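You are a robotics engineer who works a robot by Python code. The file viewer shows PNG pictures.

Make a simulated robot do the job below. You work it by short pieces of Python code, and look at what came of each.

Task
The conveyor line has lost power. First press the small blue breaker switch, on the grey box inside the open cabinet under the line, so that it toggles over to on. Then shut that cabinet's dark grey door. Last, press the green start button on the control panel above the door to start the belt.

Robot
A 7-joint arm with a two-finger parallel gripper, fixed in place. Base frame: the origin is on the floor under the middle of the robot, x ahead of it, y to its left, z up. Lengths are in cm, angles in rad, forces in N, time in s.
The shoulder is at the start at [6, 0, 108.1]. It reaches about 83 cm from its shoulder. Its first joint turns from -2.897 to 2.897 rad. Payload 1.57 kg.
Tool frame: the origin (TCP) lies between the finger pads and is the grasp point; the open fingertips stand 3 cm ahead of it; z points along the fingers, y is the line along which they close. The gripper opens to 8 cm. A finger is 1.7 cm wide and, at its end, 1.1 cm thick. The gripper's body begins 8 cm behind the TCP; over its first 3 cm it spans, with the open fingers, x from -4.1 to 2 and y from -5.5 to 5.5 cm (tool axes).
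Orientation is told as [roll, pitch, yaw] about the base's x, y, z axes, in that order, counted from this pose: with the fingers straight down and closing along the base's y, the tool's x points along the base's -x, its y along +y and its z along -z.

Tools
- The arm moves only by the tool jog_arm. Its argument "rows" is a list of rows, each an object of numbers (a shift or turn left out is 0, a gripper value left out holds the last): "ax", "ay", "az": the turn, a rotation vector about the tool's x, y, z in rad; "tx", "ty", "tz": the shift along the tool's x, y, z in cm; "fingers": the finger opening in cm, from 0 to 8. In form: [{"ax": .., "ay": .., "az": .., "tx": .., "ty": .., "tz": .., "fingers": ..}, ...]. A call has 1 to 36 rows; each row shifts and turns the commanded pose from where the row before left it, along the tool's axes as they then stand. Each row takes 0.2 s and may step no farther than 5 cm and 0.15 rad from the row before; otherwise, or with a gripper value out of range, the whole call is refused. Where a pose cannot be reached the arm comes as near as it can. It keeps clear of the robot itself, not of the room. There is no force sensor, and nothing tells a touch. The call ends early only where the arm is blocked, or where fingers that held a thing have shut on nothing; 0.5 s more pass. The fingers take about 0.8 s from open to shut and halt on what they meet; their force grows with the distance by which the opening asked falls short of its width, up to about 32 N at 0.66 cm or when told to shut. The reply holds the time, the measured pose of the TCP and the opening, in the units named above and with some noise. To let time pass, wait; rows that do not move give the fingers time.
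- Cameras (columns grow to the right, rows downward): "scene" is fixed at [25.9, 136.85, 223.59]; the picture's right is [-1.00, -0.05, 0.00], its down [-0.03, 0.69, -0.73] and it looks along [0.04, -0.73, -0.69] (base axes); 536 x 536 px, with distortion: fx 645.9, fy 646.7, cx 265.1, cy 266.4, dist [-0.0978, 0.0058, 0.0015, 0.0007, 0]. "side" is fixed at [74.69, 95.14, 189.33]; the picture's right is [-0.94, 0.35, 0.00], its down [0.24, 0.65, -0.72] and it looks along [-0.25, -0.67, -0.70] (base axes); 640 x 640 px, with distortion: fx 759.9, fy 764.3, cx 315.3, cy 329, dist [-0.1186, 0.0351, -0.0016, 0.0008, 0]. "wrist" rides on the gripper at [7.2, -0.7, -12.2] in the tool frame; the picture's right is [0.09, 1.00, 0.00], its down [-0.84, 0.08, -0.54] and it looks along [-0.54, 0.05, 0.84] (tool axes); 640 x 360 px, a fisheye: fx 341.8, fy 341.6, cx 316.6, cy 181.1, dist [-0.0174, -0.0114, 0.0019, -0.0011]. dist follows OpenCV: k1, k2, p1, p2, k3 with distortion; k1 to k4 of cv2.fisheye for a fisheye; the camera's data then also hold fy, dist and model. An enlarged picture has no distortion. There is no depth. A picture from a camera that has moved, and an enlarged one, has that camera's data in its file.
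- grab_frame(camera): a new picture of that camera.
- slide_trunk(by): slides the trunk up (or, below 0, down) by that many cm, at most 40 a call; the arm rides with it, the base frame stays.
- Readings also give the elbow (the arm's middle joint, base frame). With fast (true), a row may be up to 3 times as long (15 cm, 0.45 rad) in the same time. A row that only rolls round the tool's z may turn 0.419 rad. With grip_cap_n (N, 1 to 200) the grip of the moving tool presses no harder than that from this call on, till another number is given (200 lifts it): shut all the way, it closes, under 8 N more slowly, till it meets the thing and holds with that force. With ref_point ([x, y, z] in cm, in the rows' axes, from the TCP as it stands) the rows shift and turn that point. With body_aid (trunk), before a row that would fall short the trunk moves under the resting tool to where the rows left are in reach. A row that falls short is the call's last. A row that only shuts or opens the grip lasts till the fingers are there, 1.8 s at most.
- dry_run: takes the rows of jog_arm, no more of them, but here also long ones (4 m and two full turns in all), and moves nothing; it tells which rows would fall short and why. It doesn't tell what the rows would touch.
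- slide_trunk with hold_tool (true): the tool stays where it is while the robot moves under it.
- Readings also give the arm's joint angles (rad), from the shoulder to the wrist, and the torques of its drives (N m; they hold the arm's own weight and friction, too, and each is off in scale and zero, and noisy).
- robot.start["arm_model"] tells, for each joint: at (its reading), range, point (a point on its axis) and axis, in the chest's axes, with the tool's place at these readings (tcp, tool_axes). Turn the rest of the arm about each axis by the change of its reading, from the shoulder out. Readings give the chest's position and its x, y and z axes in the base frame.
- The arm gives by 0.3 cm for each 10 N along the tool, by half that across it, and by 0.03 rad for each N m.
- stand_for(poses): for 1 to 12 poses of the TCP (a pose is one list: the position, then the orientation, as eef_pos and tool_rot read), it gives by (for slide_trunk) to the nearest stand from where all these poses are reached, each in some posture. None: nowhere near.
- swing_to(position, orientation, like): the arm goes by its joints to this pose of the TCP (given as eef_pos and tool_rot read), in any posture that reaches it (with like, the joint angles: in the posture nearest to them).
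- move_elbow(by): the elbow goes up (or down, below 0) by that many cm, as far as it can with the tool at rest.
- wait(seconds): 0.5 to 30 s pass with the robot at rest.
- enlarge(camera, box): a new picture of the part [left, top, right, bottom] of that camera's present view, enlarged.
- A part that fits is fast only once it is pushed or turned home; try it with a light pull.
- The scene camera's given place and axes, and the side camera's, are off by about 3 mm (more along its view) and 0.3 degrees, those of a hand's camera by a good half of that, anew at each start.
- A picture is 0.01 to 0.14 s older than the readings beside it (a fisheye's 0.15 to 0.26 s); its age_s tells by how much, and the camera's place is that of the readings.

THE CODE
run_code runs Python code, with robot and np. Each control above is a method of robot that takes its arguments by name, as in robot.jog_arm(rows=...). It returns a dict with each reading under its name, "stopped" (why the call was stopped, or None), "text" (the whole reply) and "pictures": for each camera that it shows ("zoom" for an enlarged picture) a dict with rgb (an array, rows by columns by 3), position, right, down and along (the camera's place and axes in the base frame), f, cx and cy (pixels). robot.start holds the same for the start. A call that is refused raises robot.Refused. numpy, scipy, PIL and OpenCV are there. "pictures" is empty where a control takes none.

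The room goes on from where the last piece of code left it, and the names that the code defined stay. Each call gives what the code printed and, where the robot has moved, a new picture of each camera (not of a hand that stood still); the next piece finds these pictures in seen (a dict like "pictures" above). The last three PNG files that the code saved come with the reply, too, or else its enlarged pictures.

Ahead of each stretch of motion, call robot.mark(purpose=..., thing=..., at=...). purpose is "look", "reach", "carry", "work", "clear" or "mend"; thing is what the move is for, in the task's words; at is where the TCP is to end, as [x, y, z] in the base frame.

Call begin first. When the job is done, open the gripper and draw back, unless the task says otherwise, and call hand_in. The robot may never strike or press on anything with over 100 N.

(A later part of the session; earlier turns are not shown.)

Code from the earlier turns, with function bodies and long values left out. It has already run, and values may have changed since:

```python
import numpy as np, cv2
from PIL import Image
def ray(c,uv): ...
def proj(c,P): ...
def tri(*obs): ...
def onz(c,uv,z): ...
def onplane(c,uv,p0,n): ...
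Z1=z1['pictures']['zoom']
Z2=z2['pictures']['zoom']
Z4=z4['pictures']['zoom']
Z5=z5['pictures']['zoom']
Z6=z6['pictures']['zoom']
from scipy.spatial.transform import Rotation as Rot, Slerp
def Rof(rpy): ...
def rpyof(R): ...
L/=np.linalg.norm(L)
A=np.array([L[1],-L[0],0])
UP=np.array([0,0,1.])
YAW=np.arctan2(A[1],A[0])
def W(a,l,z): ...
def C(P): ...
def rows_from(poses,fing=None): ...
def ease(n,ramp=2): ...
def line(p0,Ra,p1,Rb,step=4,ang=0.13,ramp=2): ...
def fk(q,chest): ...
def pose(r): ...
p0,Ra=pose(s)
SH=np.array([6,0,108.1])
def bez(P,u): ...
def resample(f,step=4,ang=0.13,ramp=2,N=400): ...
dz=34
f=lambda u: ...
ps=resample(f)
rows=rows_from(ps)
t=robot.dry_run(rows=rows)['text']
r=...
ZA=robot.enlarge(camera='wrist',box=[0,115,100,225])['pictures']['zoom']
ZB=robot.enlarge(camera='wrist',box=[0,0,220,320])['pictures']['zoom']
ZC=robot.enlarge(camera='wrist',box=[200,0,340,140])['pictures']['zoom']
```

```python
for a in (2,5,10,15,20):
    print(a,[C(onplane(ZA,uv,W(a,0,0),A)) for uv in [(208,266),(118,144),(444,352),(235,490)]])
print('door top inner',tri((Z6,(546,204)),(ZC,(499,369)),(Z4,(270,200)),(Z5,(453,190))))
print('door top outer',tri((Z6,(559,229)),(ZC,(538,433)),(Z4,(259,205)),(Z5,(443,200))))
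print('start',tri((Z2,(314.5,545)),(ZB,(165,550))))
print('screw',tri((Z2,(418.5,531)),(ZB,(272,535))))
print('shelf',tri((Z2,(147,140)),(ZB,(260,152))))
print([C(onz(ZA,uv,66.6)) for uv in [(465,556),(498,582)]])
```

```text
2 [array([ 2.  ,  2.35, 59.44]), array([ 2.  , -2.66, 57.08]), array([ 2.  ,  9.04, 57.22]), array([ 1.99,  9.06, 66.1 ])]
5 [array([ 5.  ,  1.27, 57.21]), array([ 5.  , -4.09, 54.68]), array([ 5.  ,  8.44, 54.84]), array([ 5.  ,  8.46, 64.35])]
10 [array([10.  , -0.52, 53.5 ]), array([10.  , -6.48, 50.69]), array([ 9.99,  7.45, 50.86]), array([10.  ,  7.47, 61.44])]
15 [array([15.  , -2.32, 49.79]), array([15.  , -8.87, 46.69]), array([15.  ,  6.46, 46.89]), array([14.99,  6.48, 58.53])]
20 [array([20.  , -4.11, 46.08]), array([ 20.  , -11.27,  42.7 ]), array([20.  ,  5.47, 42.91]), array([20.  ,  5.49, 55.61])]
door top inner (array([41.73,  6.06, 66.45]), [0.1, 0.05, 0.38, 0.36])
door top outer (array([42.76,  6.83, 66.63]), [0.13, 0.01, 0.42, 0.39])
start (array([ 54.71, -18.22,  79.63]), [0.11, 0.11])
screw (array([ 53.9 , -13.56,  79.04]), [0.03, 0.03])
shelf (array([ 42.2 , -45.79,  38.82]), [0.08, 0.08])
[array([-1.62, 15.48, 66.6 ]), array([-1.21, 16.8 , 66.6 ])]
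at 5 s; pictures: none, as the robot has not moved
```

```python
p0,Ra=pose(r)
f=lambda u:(bez([p0,W(-22,5,71),W(-9,0,52.5)],u),Rof([0,-np.radians(75)*u**1.4,YAW*(1-(1-u)**1.3)]))
ps=resample(f);ps[0]=(p0,Ra);rows=rows_from(ps)
SH=np.array([6,0,74.1])
for p,R in ps: print(C(p+R@np.array([0,5.3,3])),C(p+R@np.array([-4.5,0,-8])),np.linalg.norm(p-22.5*R[:,2]-SH).round(1))
t=robot.dry_run(rows=rows)['text'];print(t)
if 'every row' in t:
    robot.mark(purpose='reach',thing='blue breaker switch',at=[float(x) for x in ps[-1][0]])
    r=robot.jog_arm(rows=rows);print(r['text']);print(ps[-1][0],rpyof(ps[-1][1]))
```

```text
[-38.7   26.67  75.11] [-31.79  26.04  86.11] 45.8
[-37.86  25.8   74.7 ] [-31.02  24.93  85.74] 45.2
[-36.11  24.14  73.84] [-29.61  22.66  85.01] 43.6
[-33.37  21.74  72.39] [-27.64  19.28  83.82] 41.1
[-30.52  19.45  70.78] [-25.86  16.03  82.44] 38.4
[-27.65  17.31  69.04] [-24.3   13.05  80.87] 35.7
[-24.88  15.39  67.27] [-22.97  10.45  79.15] 33.1
[-22.21  13.66  65.46] [-21.82   8.21  77.27] 30.7
[-19.63  12.07  63.61] [-20.81   6.29  75.21] 28.6
[-17.14  10.62  61.74] [-19.89   4.67  72.97] 26.8
[-14.74   9.31  59.82] [-19.03   3.32  70.55] 25.8
[-12.44   8.11  57.87] [-18.2    2.21  67.93] 25.6
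[-10.22   7.04  55.87] [-17.36   1.32  65.13] 26.4
[-8.11  6.1  53.83] [-16.49   0.6   62.12] 28.3
[-6.75  5.55 52.43] [-15.88   0.2   60.01] 30.2
[-6.1   5.3  51.72] [-15.56  -0.    58.92] 31.3
every row is in reach
clock: 7.9
eef_pos: [45.13, -28.01, 52.64]
tool_rot: [-0.019, -1.308, -0.76]
gripper_width: 8.01
joint angles: [1.662, 1.386, -2.068, 2.258, -0.236, -1.422, 1.785]
joint torques: [1.61, 8.07, 6.77, 0.9, -1.31, -0.03, -0.01]
elbow: [6.08, -29.23, 67.17]
joints allow a turn about the tool's z of: [2.443, -5.585]
trunk travel left (down, up): [-11.6, 87.4]
chest position: [0.07, 0.06, 74.09]
chest axes: [[1.0, 0.0, 0.0001], [0.0, 1.0, 0.0], [-0.0001, 0.0, 1.0]]
[ 45.29119244 -27.98120378  52.5       ] [ 0.         -1.30899694 -0.77832615]
at 8 s; pictures: scene, wrist, side
```

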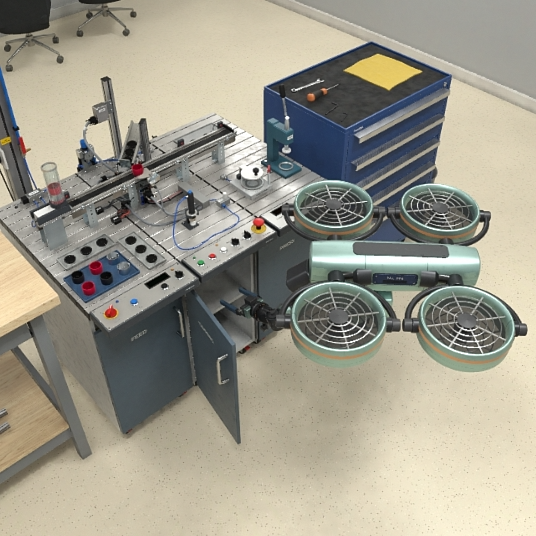

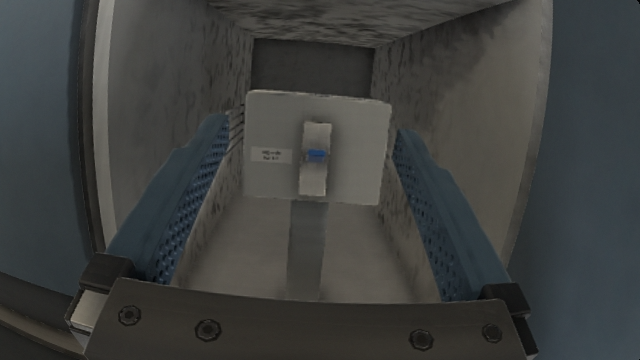

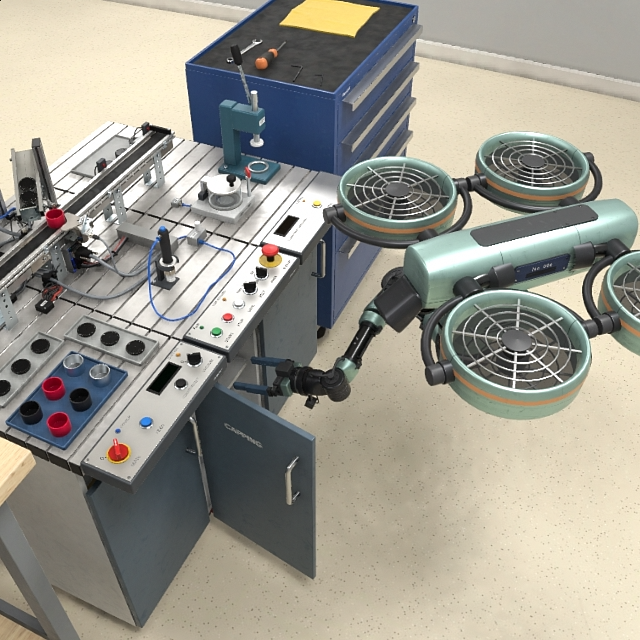

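```python
S2=dict(seen)
ZD=robot.enlarge(camera='wrist',box=[230,65,400,235])['pictures']['zoom']
ZE=robot.enlarge(camera='wrist',box=[272,115,362,205])['pictures']['zoom']
def show(c,box,name,k=4,gain=1.8,pts=None):
    im=np.clip(c['rgb'][box[1]:box[3],box[0]:box[2]].astype(float)*gain,0,255).astype(np.uint8)
    im=cv2.resize(im,None,fx=k,fy=k,interpolation=cv2.INTER_CUBIC)
    if pts is not None:
        for u,v in proj(c,pts):
            cv2.circle(im,(int(round((u-box[0]+.5)*k)),int(round((v-box[1]+.5)*k))),2,(255,0,0),-1)
    Image.fromarray(im).save(name)
show(ZD,(0,0,640,640),'d.png',1,1.6)
show(ZE,(0,0,640,640),'e.png',1,1.6)
show(ZA,(0,220,300,400),'a.png',3,2)
```

```text
at 8 s; pictures: d.png, e.png, a.png
```

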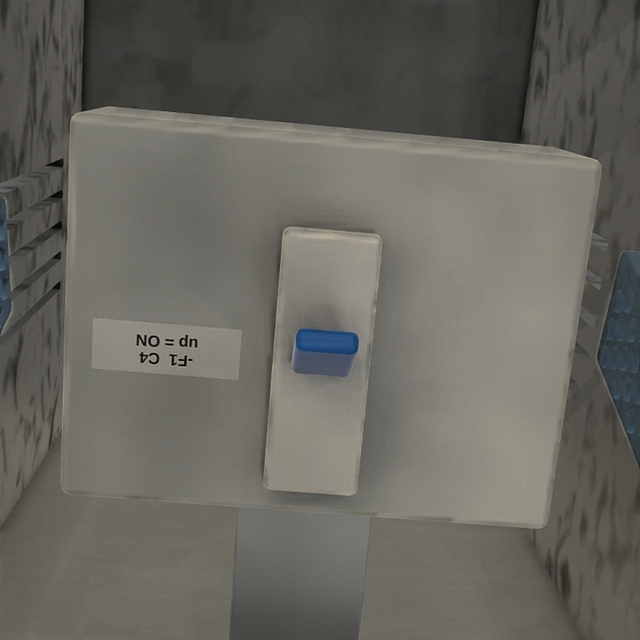

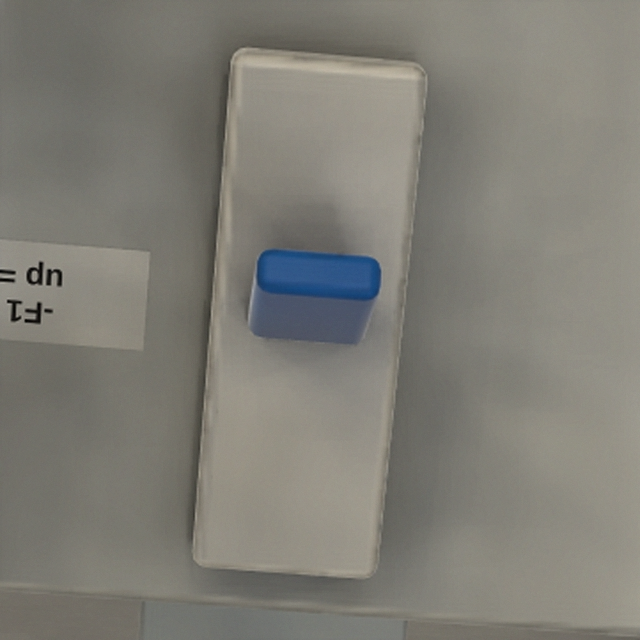

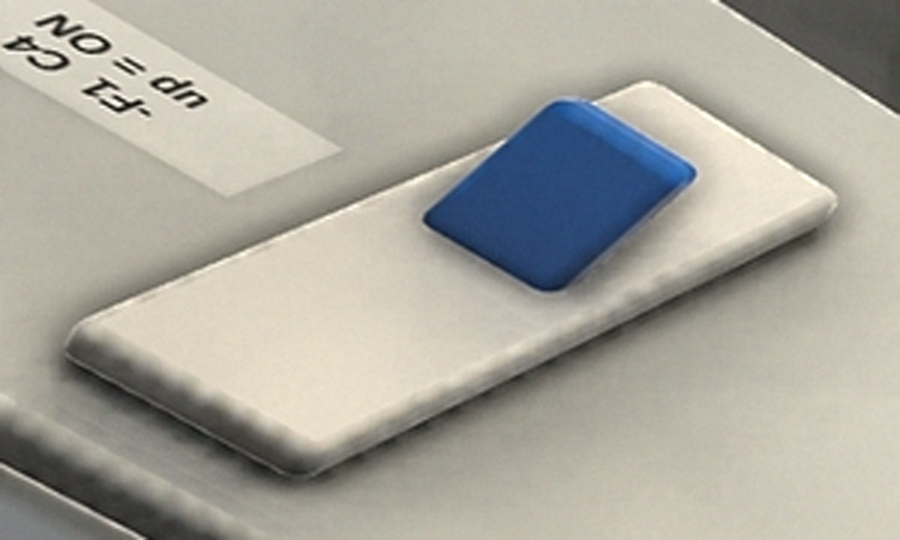

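```python
def T(n,*o):
    P,e=tri(*o);print(n,C(P),e);return P
T('plate BR',(ZA,(216,248)),(ZE,(234,62)))
T('plate BL',(ZA,(278.3,286)),(ZE,(426,78)))
T('plate TR',(ZA,(25,328.3)),(ZE,(193,567)))
T('plate TL',(ZA,(105,370.7)),(ZE,(376,579)))
T('tip up R',(ZA,(181,256.7)),(ZE,(257,291)))
T('tip up L',(ZA,(225,282.7)),(ZE,(379,300)))
T('tip lo R',(ZA,(189,251.5)),(ZE,(259,250)))
T('tip lo L',(ZA,(232,277)),(ZE,(380,258)))
T('root R',(ZA,(140.7,293)),(ZE,(250,335)))
T('root L',(ZA,(182.7,317.3)),(ZE,(362,344)))
T('box BR',(ZA,(118,144)),(ZD,(71,115)))
T('box BL',(ZA,(444,352)),(ZD,(602,160)))
T('box TL',(ZA,(238,483)),(ZD,(547,529)))
T('box TR',(ZB,(75,328)),(ZD,(61,492)))
T('label',(ZA,(114,269.7)),(ZD,(241,330)))
T('label',(ZA,(76,285.5)),(ZD,(238,380)))
print(C(ZD['position']))
ZF=robot.enlarge(camera='wrist',box=[160,90,280,210])['pictures']['zoom']
ZG=robot.enlarge(camera='wrist',box=[360,105,480,225])['pictures']['zoom']
p,R=pose(r)
pts=[p+R@np.array([x,y,z]) for x in(-.85,.85) for y in (-5.1,-4,4,5.1) for z in (3,0)]
show(ZF,(0,0,640,640),'f.png',1,1.6,pts);show(ZG,(0,0,640,640),'g.png',1,1.6,pts)
```

```text
plate BR [ 8.93 -0.74 53.38] [0.07, 0.07]
plate BL [ 8.92  1.77 53.38] [0.02, 0.02]
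plate TR [ 8.8  -0.73 60.48] [0.06, 0.06]
plate TL [ 8.78  1.8  60.45] [0.01, 0.01]
tip up R [ 7.01 -0.23 56.  ] [0.05, 0.05]
tip up L [ 7.02  1.34 55.99] [0.05, 0.05]
tip lo R [ 7.13 -0.29 55.51] [0.0, 0.0]
tip lo L [ 7.14  1.26 55.48] [0.0, 0.0]
root R [ 8.75 -0.23 57.03] [0.06, 0.06]
root L [ 8.75  1.28 57.04] [0.03, 0.03]
box BR [ 9.73 -6.47 50.92] [0.11, 0.11]
box BL [10.    7.47 50.84] [0.03, 0.03]
box TL [ 9.6   7.46 61.35] [0.06, 0.06]
box TR [ 9.65 -6.45 61.36] [0.09, 0.09]
label [ 9.54 -1.72 56.19] [0.05, 0.05]
label [ 9.5  -1.69 57.6 ] [0.05, 0.05]
[-22.84  -0.84  48.94]
at 8 s; pictures: f.png, g.png
```

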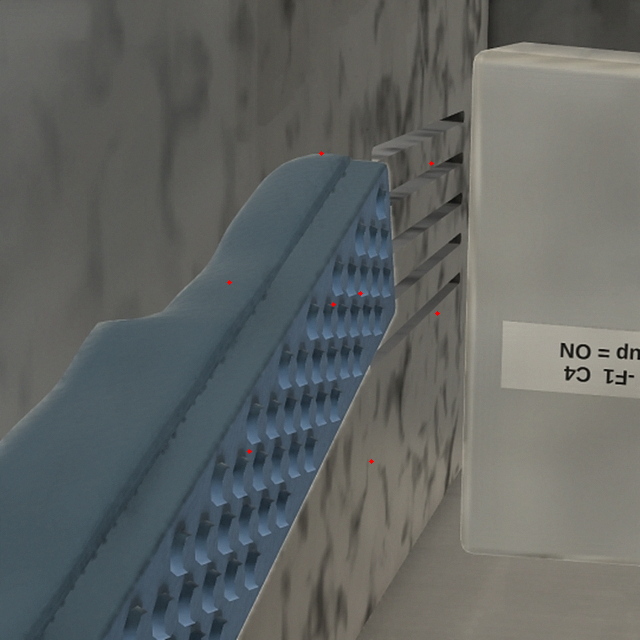

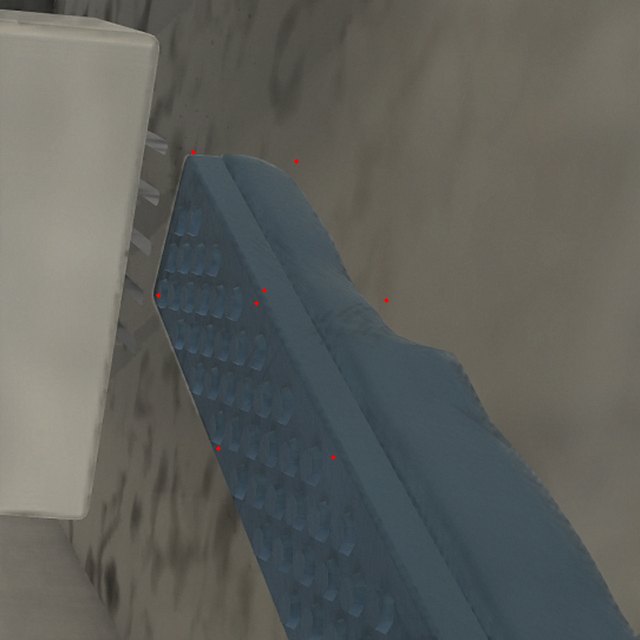

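```python
def tcp_for(pt,R,off): return pt-R@np.array(off,float)
p0,Ra=pose(r)
Rk=Rof([0,-np.radians(82),YAW])
p1=tcp_for(W(7.8,0.65,54.6),Rk,[-.85,0,3])
ps=line(p0,Ra,p1,Rk,step=2.6,ramp=3);rows=rows_from(ps);rows[0]['fingers']=0
t=robot.dry_run(rows=rows)['text'];print(t,len(rows))
if 'every row' in t:
    robot.mark(purpose='reach',thing='blue breaker switch',at=[float(x) for x in p1])
    r=robot.jog_arm(rows=rows);print(r['text'])
    p,R=pose(r);print(C(p+R@np.array([-.85,0,3])))
```

```text
every row is in reach 9
clock: 10.2
eef_pos: [55.54, -37.19, 54.18]
tool_rot: [0.021, -1.426, -0.796]
gripper_width: 0.0
joint angles: [1.461, 1.379, -1.929, 1.742, -0.253, -1.11, 1.852]
joint torques: [0.75, 10.16, 7.7, -0.15, -1.17, -0.12, -0.02]
elbow: [11.97, -28.79, 67.4]
joints allow a turn about the tool's z of: [2.443, -5.585]
trunk travel left (down, up): [-11.6, 87.4]
chest position: [0.07, 0.06, 74.11]
chest axes: [[1.0, 0.0, 0.0], [0.0, 1.0, 0.0], [0.0, 0.0, 1.0]]
[ 7.85  0.65 54.59]
at 10 s; pictures: scene, wrist, side
```

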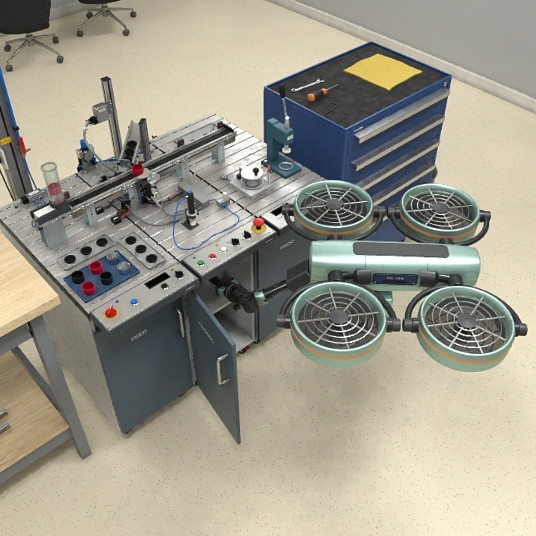

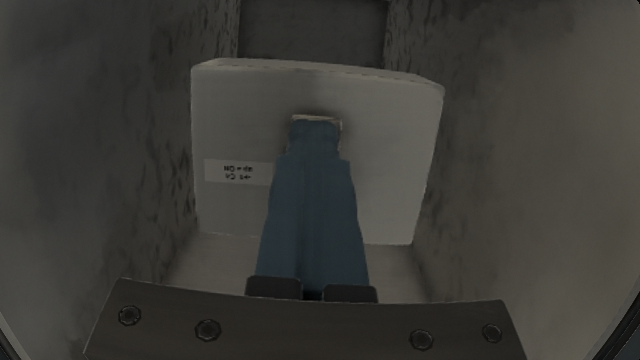

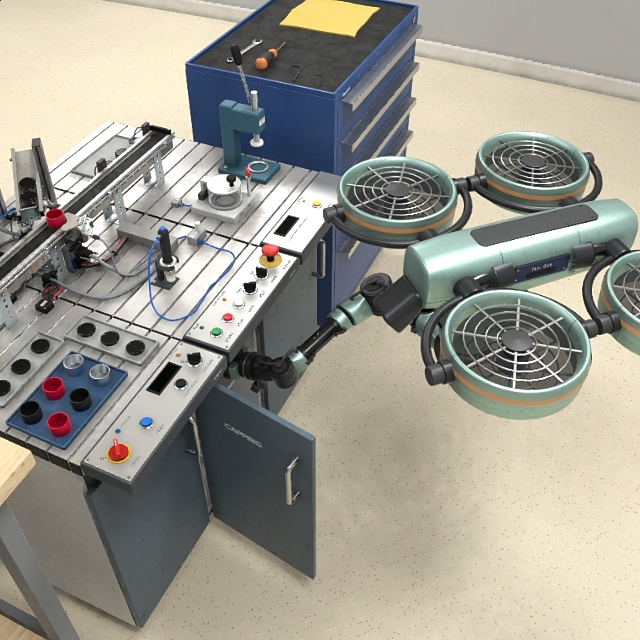

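```python
S3=dict(seen)
ZH=robot.enlarge(camera='wrist',box=[180,30,455,270])['pictures']['zoom']
ZI=robot.enlarge(camera='wrist',box=[265,80,365,180])['pictures']['zoom']
pts=[W(*x) for x in [(8.93,-.74,53.38),(8.92,1.77,53.38),(9.73,-6.47,50.92),(10,7.47,50.84),(9.6,7.46,61.35),(9.65,-6.45,61.36),(9.54,-1.72,56.19),(9.5,-1.69,57.6)]]
pts+=[p+R@np.array([.85,y,3]) for y in (-1.1,0,1.1)]
show(ZH,(0,0,640,640),'h.png',1,1.8,pts);show(ZI,(0,0,640,640),'i.png',1,1.8,pts)
```

```text
at 10 s; pictures: h.png, i.png
```

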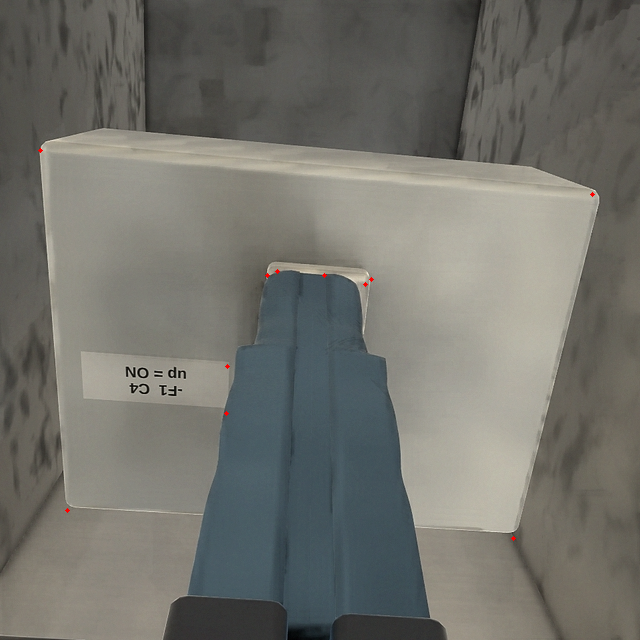

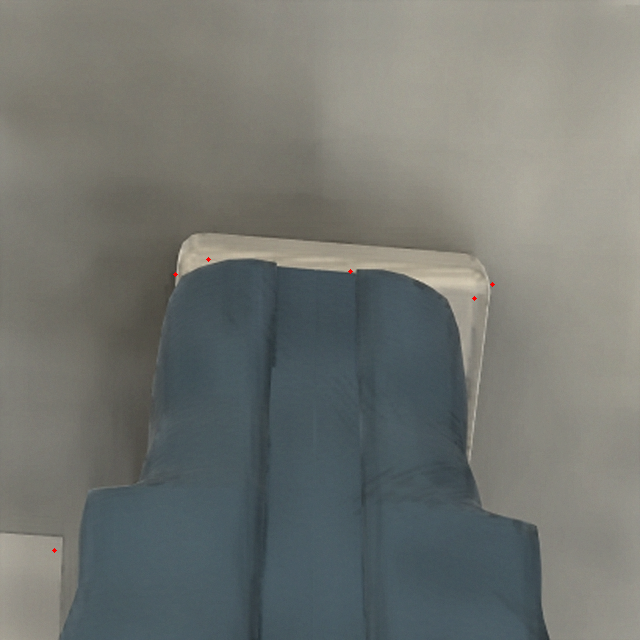

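```python
pc=p1.copy()
p1=tcp_for(W(7.9,0.7,57.1),Rk,[-.85,0,3])
ps=line(pc,Rk,p1,Rk,step=0.55,ramp=1);rows=rows_from(ps)
robot.mark(purpose='work',thing='blue breaker switch',at=[float(x) for x in p1])
r=robot.jog_arm(rows=rows);print(r['text'])
p,R=pose(r);print(C(p+R@np.array([-.85,0,3])))
ZJ=robot.enlarge(camera='wrist',box=[180,0,455,240])['pictures']['zoom']
show(ZJ,(0,0,640,640),'h.png',1,1.8,pts[:8])
zz=robot.enlarge(camera='side',box=[170,240,330,420])['pictures']['zoom']
show(zz,(0,0,640,640),'i.png',1,1)
```

```text
clock: 11.7
eef_pos: [55.63, -37.2, 56.7]
tool_rot: [0.027, -1.429, -0.801]
gripper_width: 0.0
joint angles: [1.471, 1.414, -1.887, 1.777, -0.201, -1.115, 1.808]
joint torques: [1.89, 10.81, 8.44, 0.01, -1.49, -0.27, -0.01]
elbow: [11.84, -29.25, 68.81]
joints allow a turn about the tool's z of: [2.618, -5.585]
trunk travel left (down, up): [-11.6, 87.4]
chest position: [0.07, 0.06, 74.11]
chest axes: [[1.0, 0.0, -0.0001], [0.0, 1.0, 0.0], [0.0001, 0.0, 1.0]]
[ 7.92  0.71 57.12]
at 12 s; pictures: scene, wrist, side, h.png, i.png
```

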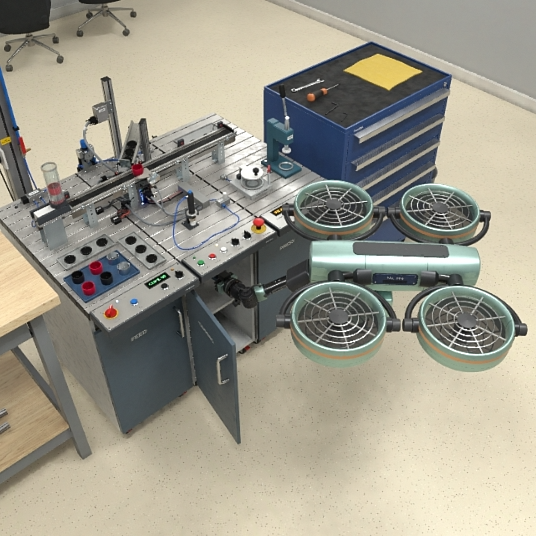

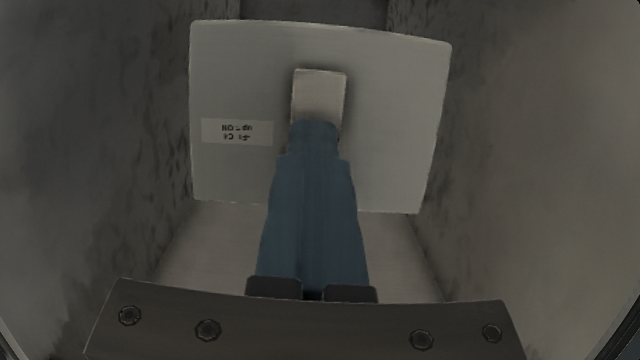

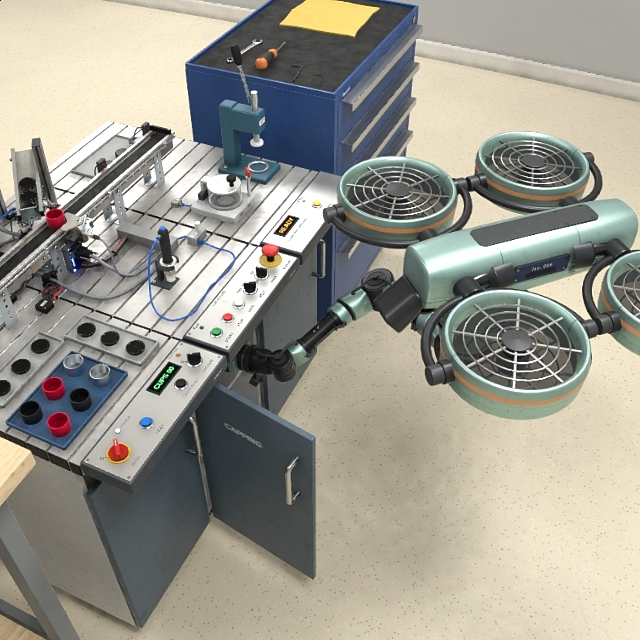

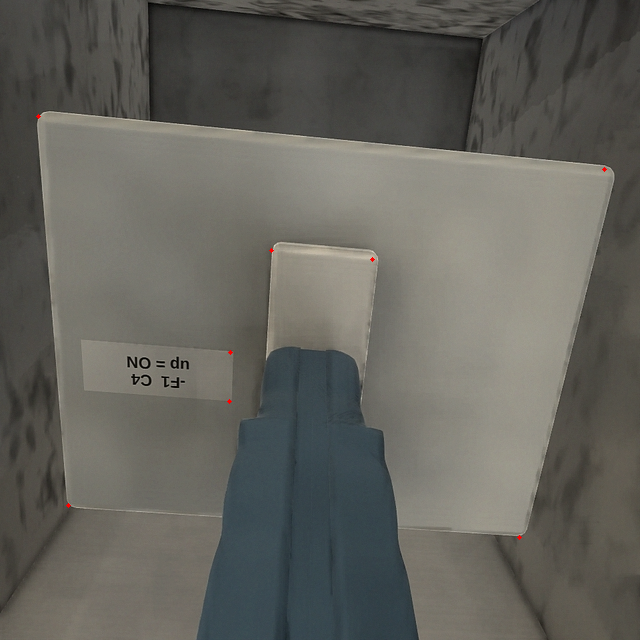

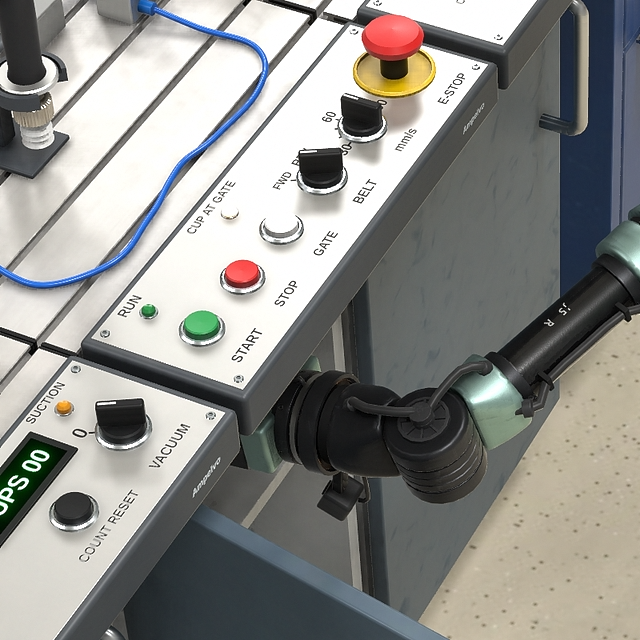

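```python
pc=p1.copy();Rc=Rk.copy()
T('press door bot corner',(Z1,(378,460)),(Z2,(327,73)),(ZB,(415,113)))
T('cab floor corner',(Z1,(352,453)),(Z2,(338,115)),(ZB,(419,137)))
T('feed door bot R',(Z4,(138,330)),(Z5,(148,433)))
print('feed door bottom edge',[C(onz(Z6,uv,7.7)) for uv in [(323,382),(505,580)]])
print('press door bottom edge',[C(onz(Z2,uv,7.7)) for uv in [(327,73),(262,0)]],[C(onz(ZB,uv,7.7)) for uv in [(415,113),(300,0)]])
HG=np.array([-1.6,16.9])
def dframe(th):
    th=np.radians(th);return np.array([-np.sin(th),-np.cos(th)]),np.array([-np.cos(th),np.sin(th)])
def grid(xs,ys,zs): return np.array([[x,y,z] for x in xs for y in ys for z in zs],float)
G_tip=grid([-.85,.85],[-1.1,1.1],[3,1.5])
G_fin=grid([-.85,.85],[-1.7,1.7],np.linspace(-8,0,9))
G_body=np.r_[grid(np.linspace(-4.1,2,4),np.linspace(-5.5,5.5,7),[-8,-9.5,-11]),
   [[5.5*np.cos(a),5.5*np.sin(a),z] for a in np.linspace(0,6.28,13) for z in np.linspace(-27,-12,8)],
   grid([5,9.7],[-3.2,1.8],[-16,-11])]
def boxd(Q,lo,hi):
    d=np.maximum(np.array(lo)-Q,Q-np.array(hi))
    return (np.linalg.norm(np.maximum(d,0),axis=1)+np.minimum(d.max(1),0)).min()
def clear(p,R,th):
    out=[]
    e,n=dframe(th)
    for G in (G_tip,G_fin,G_body):
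        Q=C(p+G@R.T);D=np.c_[(Q[:,:2]-HG)@e,(Q[:,:2]-HG)@n,Q[:,2]]
        out.append(boxd(D,[0,-1.5,7],[34.6,0,66.7]))
    Q=C(p+np.r_[G_tip,G_fin,G_body]@R.T);D=np.c_[(Q[:,:2]-HG)@e,(Q[:,:2]-HG)@n,Q[:,2]]
    out.append(boxd(D,[30.6,0,46],[32.4,4.5,60.3]))
    out.append(boxd(Q,[-14.8,-60,75],[60,60,79.2]))
    return np.round(out,1)
def Rt(tilt,head): return Rof([0,-np.radians(tilt),YAW-np.radians(head)])
from scipy.interpolate import PchipInterpolator as PI, CubicSpline as CS
TH=[0,20,45,75,100.5,108]
tilt=PI(TH,[76,62,46,38,35,35]);head=PI(TH,[8,20,30,35,35,35]);zt=PI(TH,[60.5,60.5,61,61.5,62,62])
def doorpose(th,rho=26.5,gap=0):
    t=np.clip(th,0,108);R=Rt(float(tilt(t)),float(head(t)));e,n=dframe(th)
    nw=n[0]*A+n[1]*L
    off=-((G_tip-[0,0,3])@R.T@nw).min()
    c=HG+rho*e+(off+gap)*n
    return W(c[0],c[1],float(zt(t)))-3*R[:,2],R
for th in (105,100.5,90,75,60,45,35,25,15,8,0):
    p,R=doorpose(th);print(th,C(p+3*R[:,2]),clear(p,R,min(th,100.5)),np.linalg.norm(p-22.5*R[:,2]-SH).round(1))
```

```text
press door bot corner [ -1.01 -18.97   5.45] [0.52, 0.14, 0.55]
cab floor corner [  0.16 -15.56   8.47] [0.26, 0.23, 0.48]
feed door bot R [-3.05 19.19  9.49] [0.13, 0.13]
feed door bottom edge [array([-1.82, 23.74,  7.7 ]), array([-1.42, 53.16,  7.7 ])]
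press door bottom edge [array([ -1.87, -18.23,   7.7 ]), array([ -2.13, -25.29,   7.7 ])] [array([ -2.04, -18.58,   7.7 ]), array([ -2.22, -37.6 ,   7.7 ])]
105 [-26.87  24.99  62.  ] [ 2.1  2.2  3.8  3.4 11.4] 45.6
100.5 [-27.42  23.    62.  ] [ 0.   0.2  3.5  3.2 12. ] 43.6
90 [-28.1   18.2   61.86] [ 0.   0.5  3.6  3.1 12.8] 39.0
75 [-27.51  11.22  61.5 ] [-0.   1.   4.5  2.9 12.7] 33.1
60 [-25.08   4.57  61.25] [-0.   1.5  5.6  2.8 11.1] 28.4
45 [-20.94  -1.23  61.  ] [0.  1.9 6.5 2.8 8.5] 25.6
35 [-17.36  -4.42  60.76] [-0.   2.2  7.2  2.6  6.9] 24.8
25 [-13.25  -6.91  60.54] [0.  2.5 8.1 2.5 6. ] 25.0
15 [-8.85 -8.59 60.5 ] [0.  2.7 8.7 2.6 5.7] 26.5
8 [-5.67 -9.29 60.5 ] [0.  2.8 8.9 2.7 5.1] 28.3
0 [-1.96 -9.6  60.5 ] [0.  2.8 9.2 2.9 5.5] 31.1
at 12 s; pictures: none, as the robot has not moved
```

```python
HG=np.array([-1.8,16.9])
def spl(WP):
    WP=np.array(WP,float);d=np.r_[0,np.cumsum(np.linalg.norm(np.diff(WP[:,:3],axis=0),axis=1))];sp=PI(d/d[-1],WP)
    def f(u):
        w=sp(u);R=Rt(w[3],w[4]);return W(*w[:3])-3*R[:,2],R
    return f
pe,Re=doorpose(105,26);ce=C(pe+3*Re[:,2]);c0=C(pc+3*Rc[:,2])
WP=[list(c0)+[82,0],[2,0.8,55.9,82,0],[-8,2.5,56.3,72,3],[-17,7,61,54,14],[-23,13,68,42,26],[-25.6,19.5,71,36,33],[-26.3,24.2,68.5,35,35],list(ce)+[35,35]]
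ps=resample(spl(WP),step=3.2);ps[0]=(pc,Rc);ps[-1]=(pe,Re)
for p,R in ps: print(C(p+3*R[:,2]),clear(p,R,100.5),np.linalg.norm(p-22.5*R[:,2]-SH).round(1))
arc=[doorpose(th,26) for th in (95,85,75,65,55,45,35,25,15,8,0)]
print(len(ps),robot.dry_run(rows=rows_from(ps+arc))['text'])
```

```text
[ 7.78  0.7  56.26] [15.9 13.   9.2 19.1  9.9] 42.5
[ 6.76  0.7  56.16] [15.4 13.   9.3 18.6 10.2] 41.6
[ 4.71  0.73 56.  ] [14.5 13.   9.7 17.6 10.6] 39.8
[ 1.63  0.81 55.9 ] [13.7 12.9 10.2 16.6 11.1] 37.1
[-1.44  1.11 55.95] [13.2 12.8 10.3 15.7 11.1] 34.3
[-4.48  1.66 56.07] [12.9 12.7 10.1 14.8 10.6] 31.5
[-7.49  2.37 56.26] [12.7 12.5  9.6 13.9 10.5] 29.1
[-10.36   3.29  56.84] [12.3 12.   8.8 12.9 10.5] 27.2
[-12.86   4.45  58.06] [11.6 11.2  7.6 11.7  9.8] 26.5
[-15.12   5.74  59.57] [10.8 10.1  6.3 11.   8.8] 26.8
[-17.24   7.17  61.19] [9.7 8.6 4.6 9.5 8.3] 28.0
[-19.11   8.62  63.06] [8.5 7.3 3.7 8.6 8.3] 29.7
[-20.76  10.14  65.1 ] [7.2 6.3 3.9 9.2 8.8] 31.8
[-22.25  11.89  67.07] [ 5.8  5.2  4.1 11.   9.4] 34.4
[-23.6   14.06  68.74] [ 4.3  4.7  6.5 13.3  9.6] 37.3
[-24.69  16.52  70.18] [ 3.5  5.4  9.3 12.7  9.8] 40.4
[-25.56  19.32  71.  ] [ 3.8  6.2 11.3 12.  10.2] 43.4
[-26.02  22.23  70.21] [ 3.   5.5 11.3 10.5 10.9] 45.7
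[-26.34  24.3   68.12] [ 2.3  4.1  9.4  8.4 10.8] 46.8
[-26.52  24.75  65.08] [ 1.9  2.5  6.5  5.7 11. ] 46.2
[-26.57  24.85  63.03] [ 2.   2.2  4.5  4.3 11.1] 45.8
[-26.58  24.86  62.  ] [ 2.   2.2  3.6  3.8 11.2] 45.6
22 every row is in reach
at 12 s; pictures: scene, wrist, side
```

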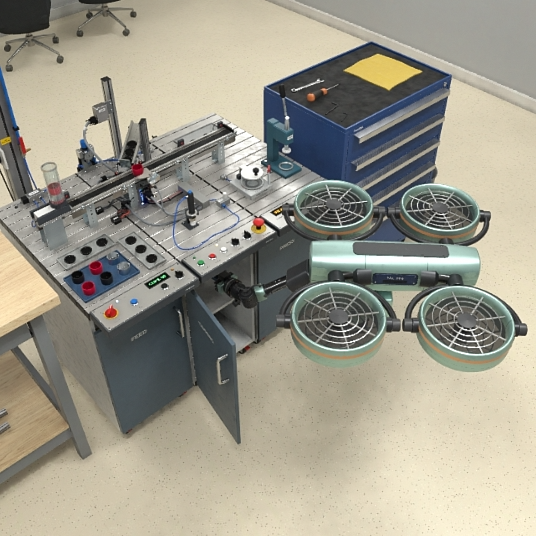

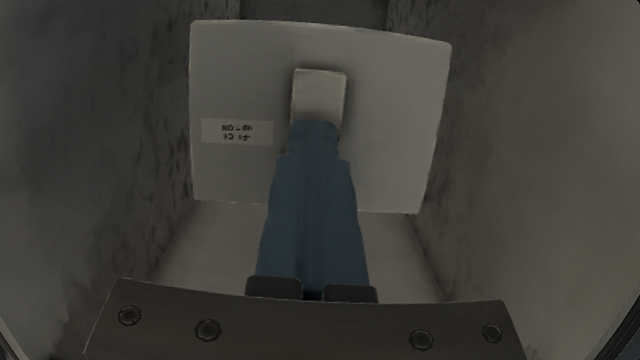

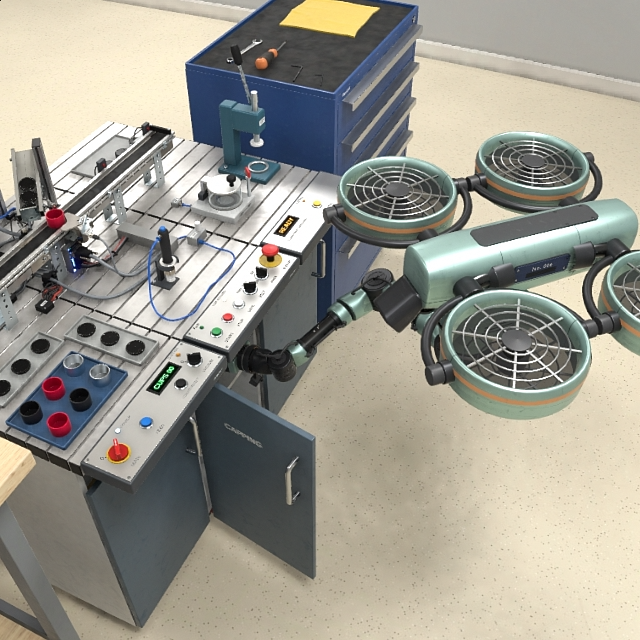

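```python
WP=[list(c0)+[82,0],[2,0.8,55.9,82,0],[-8,2.3,56.3,72,3],[-17,6.5,61,54,14],[-23,12.5,68.2,42,26],[-25.6,20,71.3,36,33],[-26.3,24.5,69,35,35],list(ce)+[35,35]]
fw=spl(WP);us=0.38
psa=resample(lambda u:fw(u*us),step=3.4,ramp=1);psa[0]=(pc,Rc)
psb=resample(lambda u:fw(us+u*(1-us)),step=3.0,ramp=2);psb[-1]=(pe,Re)
t=robot.dry_run(rows=rows_from(psa+psb[1:]))['text'];print(t)
if 'every row' in t:
    robot.mark(purpose='clear',thing='blue breaker switch',at=[float(x) for x in psa[-1][0]])
    r=robot.jog_arm(rows=rows_from(psa));print(r['text'])
    w=robot.grab_frame(camera='wrist')['pictures']['wrist'];u,v=proj(w,W(8,0.5,57))[0];print(u,v)
    ZK=robot.enlarge(camera='wrist',box=[int(u-60),max(0,int(v-60)),int(u+60),int(v+60)])['pictures']['zoom']
    show(ZK,(0,0,640,640),'k.png',1,1.7,[W(7.07,.5,58.1),W(7.07,.5,55.75)])
    if r['stopped'] is None and np.linalg.norm(pose(r)[0]-psa[-1][0])<0.6:
        robot.mark(purpose='reach',thing="cabinet's dark grey door",at=[float(x) for x in pe])
        r=robot.jog_arm(rows=rows_from(psb));print(r['text'],pe,rpyof(Re))
```

```text
every row is in reach
clock: 13.8
eef_pos: [43.47, -19.49, 59.94]
tool_rot: [0.003, -1.07, -0.932]
gripper_width: 0.0
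joint angles: [1.382, 1.344, -1.63, 2.443, 0.298, -1.997, 1.651]
joint torques: [0.3, 7.28, 5.55, -0.07, -1.35, -0.03, 0.06]
elbow: [14.6, -28.11, 67.42]
joints allow a turn about the tool's z of: [1.396, -1.92]
trunk travel left (down, up): [-11.6, 87.4]
chest position: [0.07, 0.06, 74.11]
chest axes: [[1.0, 0.0, 0.0], [0.0, 1.0, 0.0], [0.0, 0.0, 1.0]]
303.0525842714193 132.55180936692756
clock: 15.5
eef_pos: [42.96, -9.98, 68.2]
tool_rot: [0.008, -0.793, -1.176]
gripper_width: 0.0
joint angles: [1.023, 1.96, -1.412, 2.208, 1.386, -2.011, 2.26]
joint torques: [1.23, 7.04, 5.74, -1.75, -0.92, -0.44, 0.01]
elbow: [22.87, -22.03, 86.16]
out of reach, approached as far as the arm can: row 6 (row 6: the arm would meet the robot's body; short by 1.6 cm and 0.035 rad)
joints allow a turn about the tool's z of: [0.698, 0.0]
trunk travel left (down, up): [-11.6, 87.4]
chest position: [-0.01, -0.07, 74.2]
chest axes: [[1.0, 0.0, 0.0], [0.0, 1.0, 0.0], [0.0, 0.0, 1.0]] [49.91073315  3.75834466 64.45745613] [-0.         -0.61086524 -1.38919138]
at 15 s; pictures: scene, wrist, side, k.png
```

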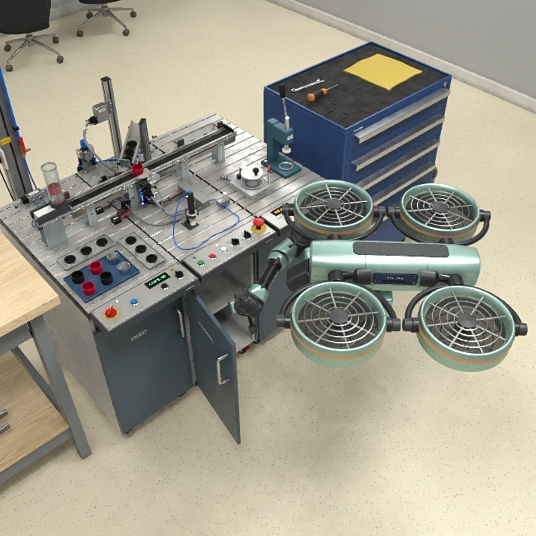

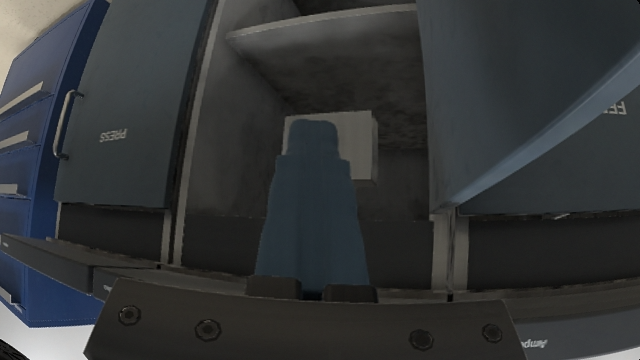

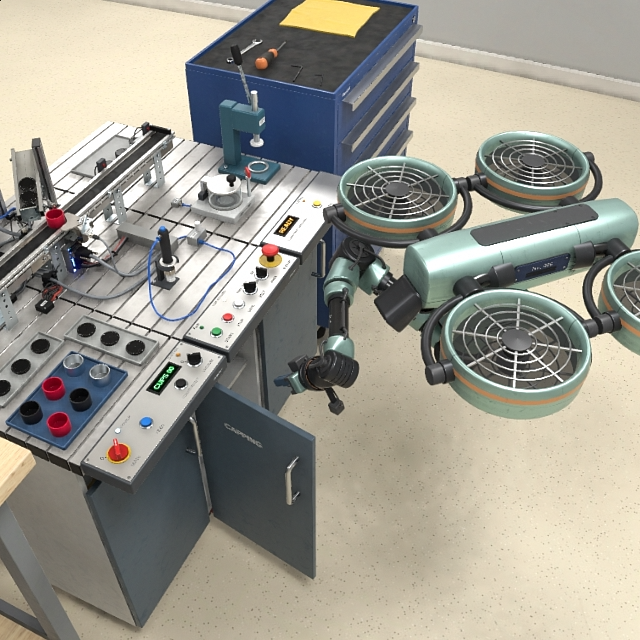

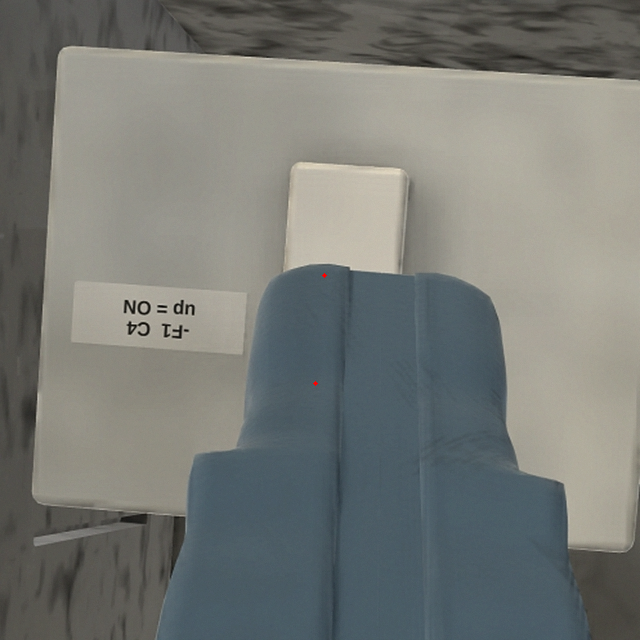

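```python
from scipy.optimize import least_squares
def ik(p,R,chz,ez,q0):
    ch=np.array([0,0,chz])
    def res(q):
        P,t,Tm=fk(q,ch)
        return np.r_[t-p,30*Rot.from_matrix(Tm.T@R).as_rotvec(),0.3*(P[3][2]-chz-ez)]
    s_=least_squares(res,q0);return s_.x,fk(s_.x,ch)[0][3],np.abs(s_.fun).max()
qn=np.array(r['joint angles']);p,R=pose(r);print(C(p+3*R[:,2]),C(psb[6][0]+3*psb[6][1][:,2]))
for chz in (74.2,79,90):
  for ti,he in ((35,35),(35,20),(45,20),(25,20),(45,12),(15,20),(55,20)):
    o=[]
    for c in ([-25.6,20,70.5],[-26.5,24.8,63]):
        R=Rt(ti,he);p=W(*c)-3*R[:,2]
        for ez in (0,10):
            q,e,err=ik(p,R,chz,ez,qn);o.append((round(q[5],2),round(q[6],2)))
    print(chz,ti,he,np.array(o).ravel(),clear(p,R,100.5))
```

```text
[-21.32  10.38  66.09] [-22.17  11.23  67.14]
74.2 35 35 [-2.65  2.16 -2.26  2.37 -2.39  2.34 -2.02  2.46] [ 2.   2.2  4.5  4.4 11. ]
74.2 35 20 [-2.57  1.99 -2.18  2.18 -2.31  2.16 -1.96  2.29] [ 2.1  1.8  4.2  4.6 12.6]
74.2 45 20 [-2.61  1.98 -2.25  2.24 -2.37  2.19 -2.03  2.37] [ 2.1  1.8  2.9  4.4 14.5]
74.2 25 20 [-2.53  2.   -2.11  2.12 -2.25  2.13 -1.87  2.21] [ 2.1  1.7  5.4  4.6 10.7]
74.2 45 12 [-2.55  1.89 -2.2   2.14 -2.32  2.1  -1.99  2.28] [ 2.2  1.6  2.7  4.5 15.4]
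74.2 15 20 [-2.48  2.   -2.04  2.05 -2.18  2.09 -1.79  2.12] [2.1 1.6 6.4 4.6 8.8]
74.2 55 20 [-2.64  1.96 -2.32  2.29 -2.43  2.21 -2.1   2.44] [ 2.1  1.9  2.3  4.1 15.7]
79 35 35 [-2.49  2.33 -2.11  2.45 -2.24  2.44 -1.87  2.52] [ 2.   2.2  4.5  4.4 11. ]
79 35 20 [-2.41  2.13 -2.04  2.26 -2.17  2.26 -1.81  2.36] [ 2.1  1.8  4.2  4.6 12.6]
79 45 20 [-2.47  2.16 -2.12  2.34 -2.24  2.31 -1.89  2.46] [ 2.1  1.8  2.9  4.4 14.5]
79 25 20 [-2.34  2.11 -1.96  2.18 -2.09  2.2  -1.72  2.27] [ 2.1  1.7  5.4  4.6 10.7]
79 45 12 [-2.41  2.06 -2.07  2.24 -2.19  2.22 -1.86  2.38] [ 2.2  1.6  2.7  4.5 15.4]
79 15 20 [-2.28  2.07 -1.88  2.08 -2.01  2.14 -1.64  2.15] [2.1 1.6 6.4 4.6 8.8]
79 55 20 [-2.52  2.17 -2.2   2.41 -2.3   2.35 -1.96  2.54] [ 2.1  1.9  2.3  4.1 15.7]
90 35 35 [-2.14  2.52 -1.77  2.59 -1.89  2.58 -1.48  2.63] [ 2.   2.2  4.5  4.4 11. ]
90 35 20 [-2.07  2.33 -1.72  2.43 -1.84  2.42 -1.45  2.53] [ 2.1  1.8  4.2  4.6 12.6]
90 45 20 [-2.15  2.4  -1.81  2.55 -1.92  2.51 -1.52  2.64] [ 2.1  1.8  2.9  4.4 14.5]
90 25 20 [-1.98  2.24 -1.62  2.31 -1.75  2.32 -1.36  2.4 ] [ 2.1  1.7  5.4  4.6 10.7]
90 45 12 [-2.11  2.3  -1.78  2.47 -1.89  2.44 -1.51  2.61] [ 2.2  1.6  2.7  4.5 15.4]
90 15 20 [-1.89  2.15 -1.52  2.17 -1.65  2.21 -1.27  2.24] [2.1 1.6 6.4 4.6 8.8]
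90 55 20 [-2.23  2.48 -1.88  2.66 -1.99  2.6  -1.54  2.74] [ 2.1  1.9  2.3  4.1 15.7]
at 15 s; pictures: none, as the robot has not moved
```

```python
tilt=PI(TH,[76,62,45,35,30,30]);head=PI(TH,[5,14,22,27,30,30])
def tp(a,l,z,ti,he):
    R=Rt(ti,he);return W(a,l,z)-3*R[:,2],R
keys=[tp(-21.3,10.4,66.1,45,23),tp(-25.6,20,71,33,28)]+[doorpose(th,26) for th in (105,75,45,25,10,0)]+[tp(-12,-3,62,62,0),tp(-20,5,72,40,0),tp(-19,10,83,22,0),tp(-10,13.7,84,12,0),tp(-9.2,13.7,79.5,12,0),tp(-14,13.7,90,12,0)]
for chz in (94,100):
    q=qn.copy()
    for p,R in keys:
        q,e,err=ik(p,R,chz,0,q);print(chz,C(p+3*R[:,2]),q.round(2),C(e),round(err,2))
for th in (105,100.5,75,45,35,25,15,8,0):
    p,R=doorpose(th,26);print(th,clear(p,R,min(th,100.5)))
```

```text
94 [-21.3  10.4  66.1] [ 0.91  1.61 -1.94  2.19  0.91 -1.89  2.49] [-26.49  -8.66  94.  ] 0.0
94 [-25.6  20.   71. ] [ 0.68  1.58 -1.62  1.93  1.21 -1.98  2.46] [-27.09  -1.6   94.  ] 0.0
94 [-26.59  24.84  62.  ] [ 0.47  1.6  -1.91  1.69  1.27 -1.67  2.55] [-28.87   4.12  94.  ] 0.0
94 [-27.25  11.41  61.5 ] [ 0.82  1.61 -2.01  2.2   1.07 -1.75  2.69] [-26.51  -6.14  94.  ] 0.0
94 [-20.88  -0.79  61.  ] [ 1.23  1.63 -2.22  2.39  0.61 -1.72  2.5 ] [-28.52 -18.59  94.  ] 0.0
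94 [-13.35  -6.4   60.54] [ 1.36  1.65 -2.43  2.27  0.19 -1.59  2.42] [-30.45 -22.63  94.  ] 0.0
94 [-6.62 -8.65 60.5 ] [ 1.34  1.66 -2.57  2.06 -0.07 -1.47  2.5 ] [-30.31 -22.38  94.  ] 0.0
94 [-2.1 -9.1 60.5] [ 1.22  1.66 -2.71  1.87 -0.18 -1.41  2.67] [-28.9 -19.5  94. ] 0.0
94 [-12.  -3.  62.] [ 1.47  1.65 -2.44  2.29 -0.1  -1.42  2.26] [-32.26 -25.43  94.  ] 0.0
94 [-20.   5.  72.] [ 1.48  1.58 -1.68  2.52  0.81 -1.68  1.82] [-31.74 -24.68  94.  ] 0.0
94 [-19.  10.  83.] [ 1.2   1.53 -1.12  2.08  1.34 -2.    1.52] [-28.08 -17.36  94.  ] 0.0
94 [-10.   13.7  84. ] [ 0.94  1.52 -1.02  1.45  1.22 -2.03  1.14] [-26.56  -9.94  94.  ] 0.0
94 [-9.2 13.7 79.5] [ 1.01  1.53 -1.2   1.48  1.29 -1.86  1.16] [-26.76 -11.78  94.  ] 0.0
94 [-14.   13.7  90. ] [ 0.82  1.5  -0.77  1.51  1.13 -2.3   1.18] [-26.49  -6.76  94.  ] 0.0
100 [-21.3  10.4  66.1] [ 0.79  1.63 -2.16  2.1   0.89 -1.72  2.63] [-26.55  -5.55 100.  ] 0.0
100 [-25.6  20.   71. ] [ 0.64  1.6  -1.83  1.9   1.19 -1.8   2.54] [-27.29  -0.68 100.  ] 0.0
100 [-26.59  24.84  62.  ] [ 0.37  1.62 -2.13  1.6   1.31 -1.45  2.61] [-30.13   6.73 100.  ] 0.0
100 [-27.25  11.41  61.5 ] [ 0.68  1.63 -2.23  2.1   1.03 -1.55  2.81] [-26.92  -2.47 100.  ] 0.0
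100 [-20.88  -0.79  61.  ] [ 1.02  1.65 -2.47  2.25  0.59 -1.56  2.73] [-26.93 -12.9  100.  ] 0.0
100 [-13.35  -6.4   60.54] [ 1.02  1.66 -2.72  2.1   0.27 -1.51  2.8 ] [-27.1 -13.8 100. ] 0.0
100 [-6.62 -8.65 60.5 ] [ 0.66  1.66 -3.14  1.87  0.27 -1.41  3.2 ] [-26.67  -4.19  99.67] 0.1
100 [-2.1 -9.1 60.5] [ 0.75  1.58 -3.14  1.68  0.11 -1.42  3.15] [-26.61  -6.94  97.21] 0.84
100 [-12.  -3.  62.] [ 1.12  1.66 -2.74  2.13 -0.06 -1.46  2.65] [-27.86 -16.69 100.  ] 0.0
100 [-20.   5.  72.] [ 1.42  1.61 -1.95  2.48  0.63 -1.55  1.96] [-30.92 -23.41 100.  ] 0.0
100 [-19.  10.  83.] [ 1.28  1.55 -1.33  2.15  1.29 -1.8   1.58] [-28.85 -19.4  100.  ] 0.0
100 [-10.   13.7  84. ] [ 1.04  1.54 -1.26  1.54  1.32 -1.81  1.21] [-26.89 -12.65 100.  ] 0.0
100 [-9.2 13.7 79.5] [ 1.07  1.56 -1.42  1.53  1.35 -1.65  1.22] [-27.02 -13.36 100.  ] 0.0
100 [-14.   13.7  90. ] [ 0.99  1.52 -1.05  1.63  1.31 -2.05  1.29] [-26.71 -11.41 100.  ] 0.0
105 [ 2.   1.9  3.9  3.9 10.8]
100.5 [ 0.  -0.1  3.8  3.8 11.4]
75 [-0.   0.7  3.8  3.3 12.8]
45 [0.  1.7 5.8 3.  9.2]
35 [0.  2.1 6.6 2.8 7.6]
25 [0.  2.4 7.5 2.7 6.6]
15 [0.  2.7 8.7 2.8 6.1]
8 [0.  2.8 9.3 3.  5.3]
0 [0.  2.9 9.5 3.2 5.5]
at 15 s; pictures: none, as the robot has not moved
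```

```python
pe,Re=doorpose(105,26);ce=C(pe+3*Re[:,2])
robot.mark(purpose='reach',thing="cabinet's dark grey door",at=[float(x) for x in pe])
r=robot.slide_trunk(by=22,hold_tool=True);print(r['text'])
pc,Rc=pose(r);c0=C(pc+3*Rc[:,2]);SH=np.array([6,0,r['chest position'][2]])
def th_of(R):
    z=R[:,2];return [np.degrees(np.arccos(-z[2])),np.degrees(YAW-np.arctan2(R[1,1],R[0,1])+np.pi/2)]
print(c0,th_of(Rc))
WP=[list(c0)+th_of(Rc),[-23.2,13.5,69,40,25],[-25.6,20,71.3,33,28],[-26.3,24.5,69,30,30],list(ce)+[30,30]]
psb=resample(spl(WP),step=3.0,ramp=2);psb[0]=(pc,Rc);psb[-1]=(pe,Re)
for p,R in psb: print(C(p+3*R[:,2]),clear(p,R,100.5))
arc=resample(lambda u:doorpose(105*(1-u),26),step=3)
print(len(psb),len(arc),robot.dry_run(rows=rows_from(psb+arc[1:]))['text'])
```

```text
clock: 19.3
eef_pos: [42.97, -10.03, 68.15]
tool_rot: [0.009, -0.794, -1.174]
gripper_width: 0.0
joint angles: [0.869, 1.63, -2.023, 2.18, 0.897, -1.826, 2.548]
joint torques: [1.41, 9.0, 5.96, -0.09, -0.53, -0.62, 0.0]
elbow: [27.5, -21.16, 96.21]
trunk travel left (down, up): [-33.6, 65.4]
chest position: [0.06, -0.03, 95.79]
chest axes: [[1.0, 0.0, 0.0], [0.0, 1.0, 0.0], [0.0, 0.0, 1.0]]
[-21.27  10.35  66.05] [np.float64(45.49512977117044), np.float64(22.302685995335498)]
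[-21.27  10.35  66.05] [ 7.1  6.3  4.  10.   9. ]
[-21.64  10.86  66.68] [ 6.6  6.   4.2 10.7  9.1]
[-22.37  11.98  67.86] [ 5.9  5.6  5.2 12.1  9.2]
[-23.44  14.01  69.28] [ 4.5  5.3  7.4 13.9  9.2]
[-24.43  16.29  70.4 ] [ 3.8  5.7  9.6 13.   9.5]
[-25.29  18.76  71.18] [ 4.   6.5 11.7 12.5  9.9]
[-25.84  21.41  71.06] [ 3.9  6.5 12.6 11.5 10.5]
[-26.18  23.85  69.87] [ 3.2  5.5 11.6 10.1 10.6]
[-26.43  24.68  67.41] [ 2.2  3.7  9.2  7.7 10.6]
[-26.55  24.81  64.71] [ 2.   2.2  6.6  5.5 10.7]
[-26.59  24.84  62.9 ] [ 2.   1.9  4.8  4.3 10.7]
[-26.59  24.84  62.  ] [ 2.   1.9  3.9  3.9 10.8]
12 19 every row is in reach
at 19 s; pictures: scene, wrist, side
```

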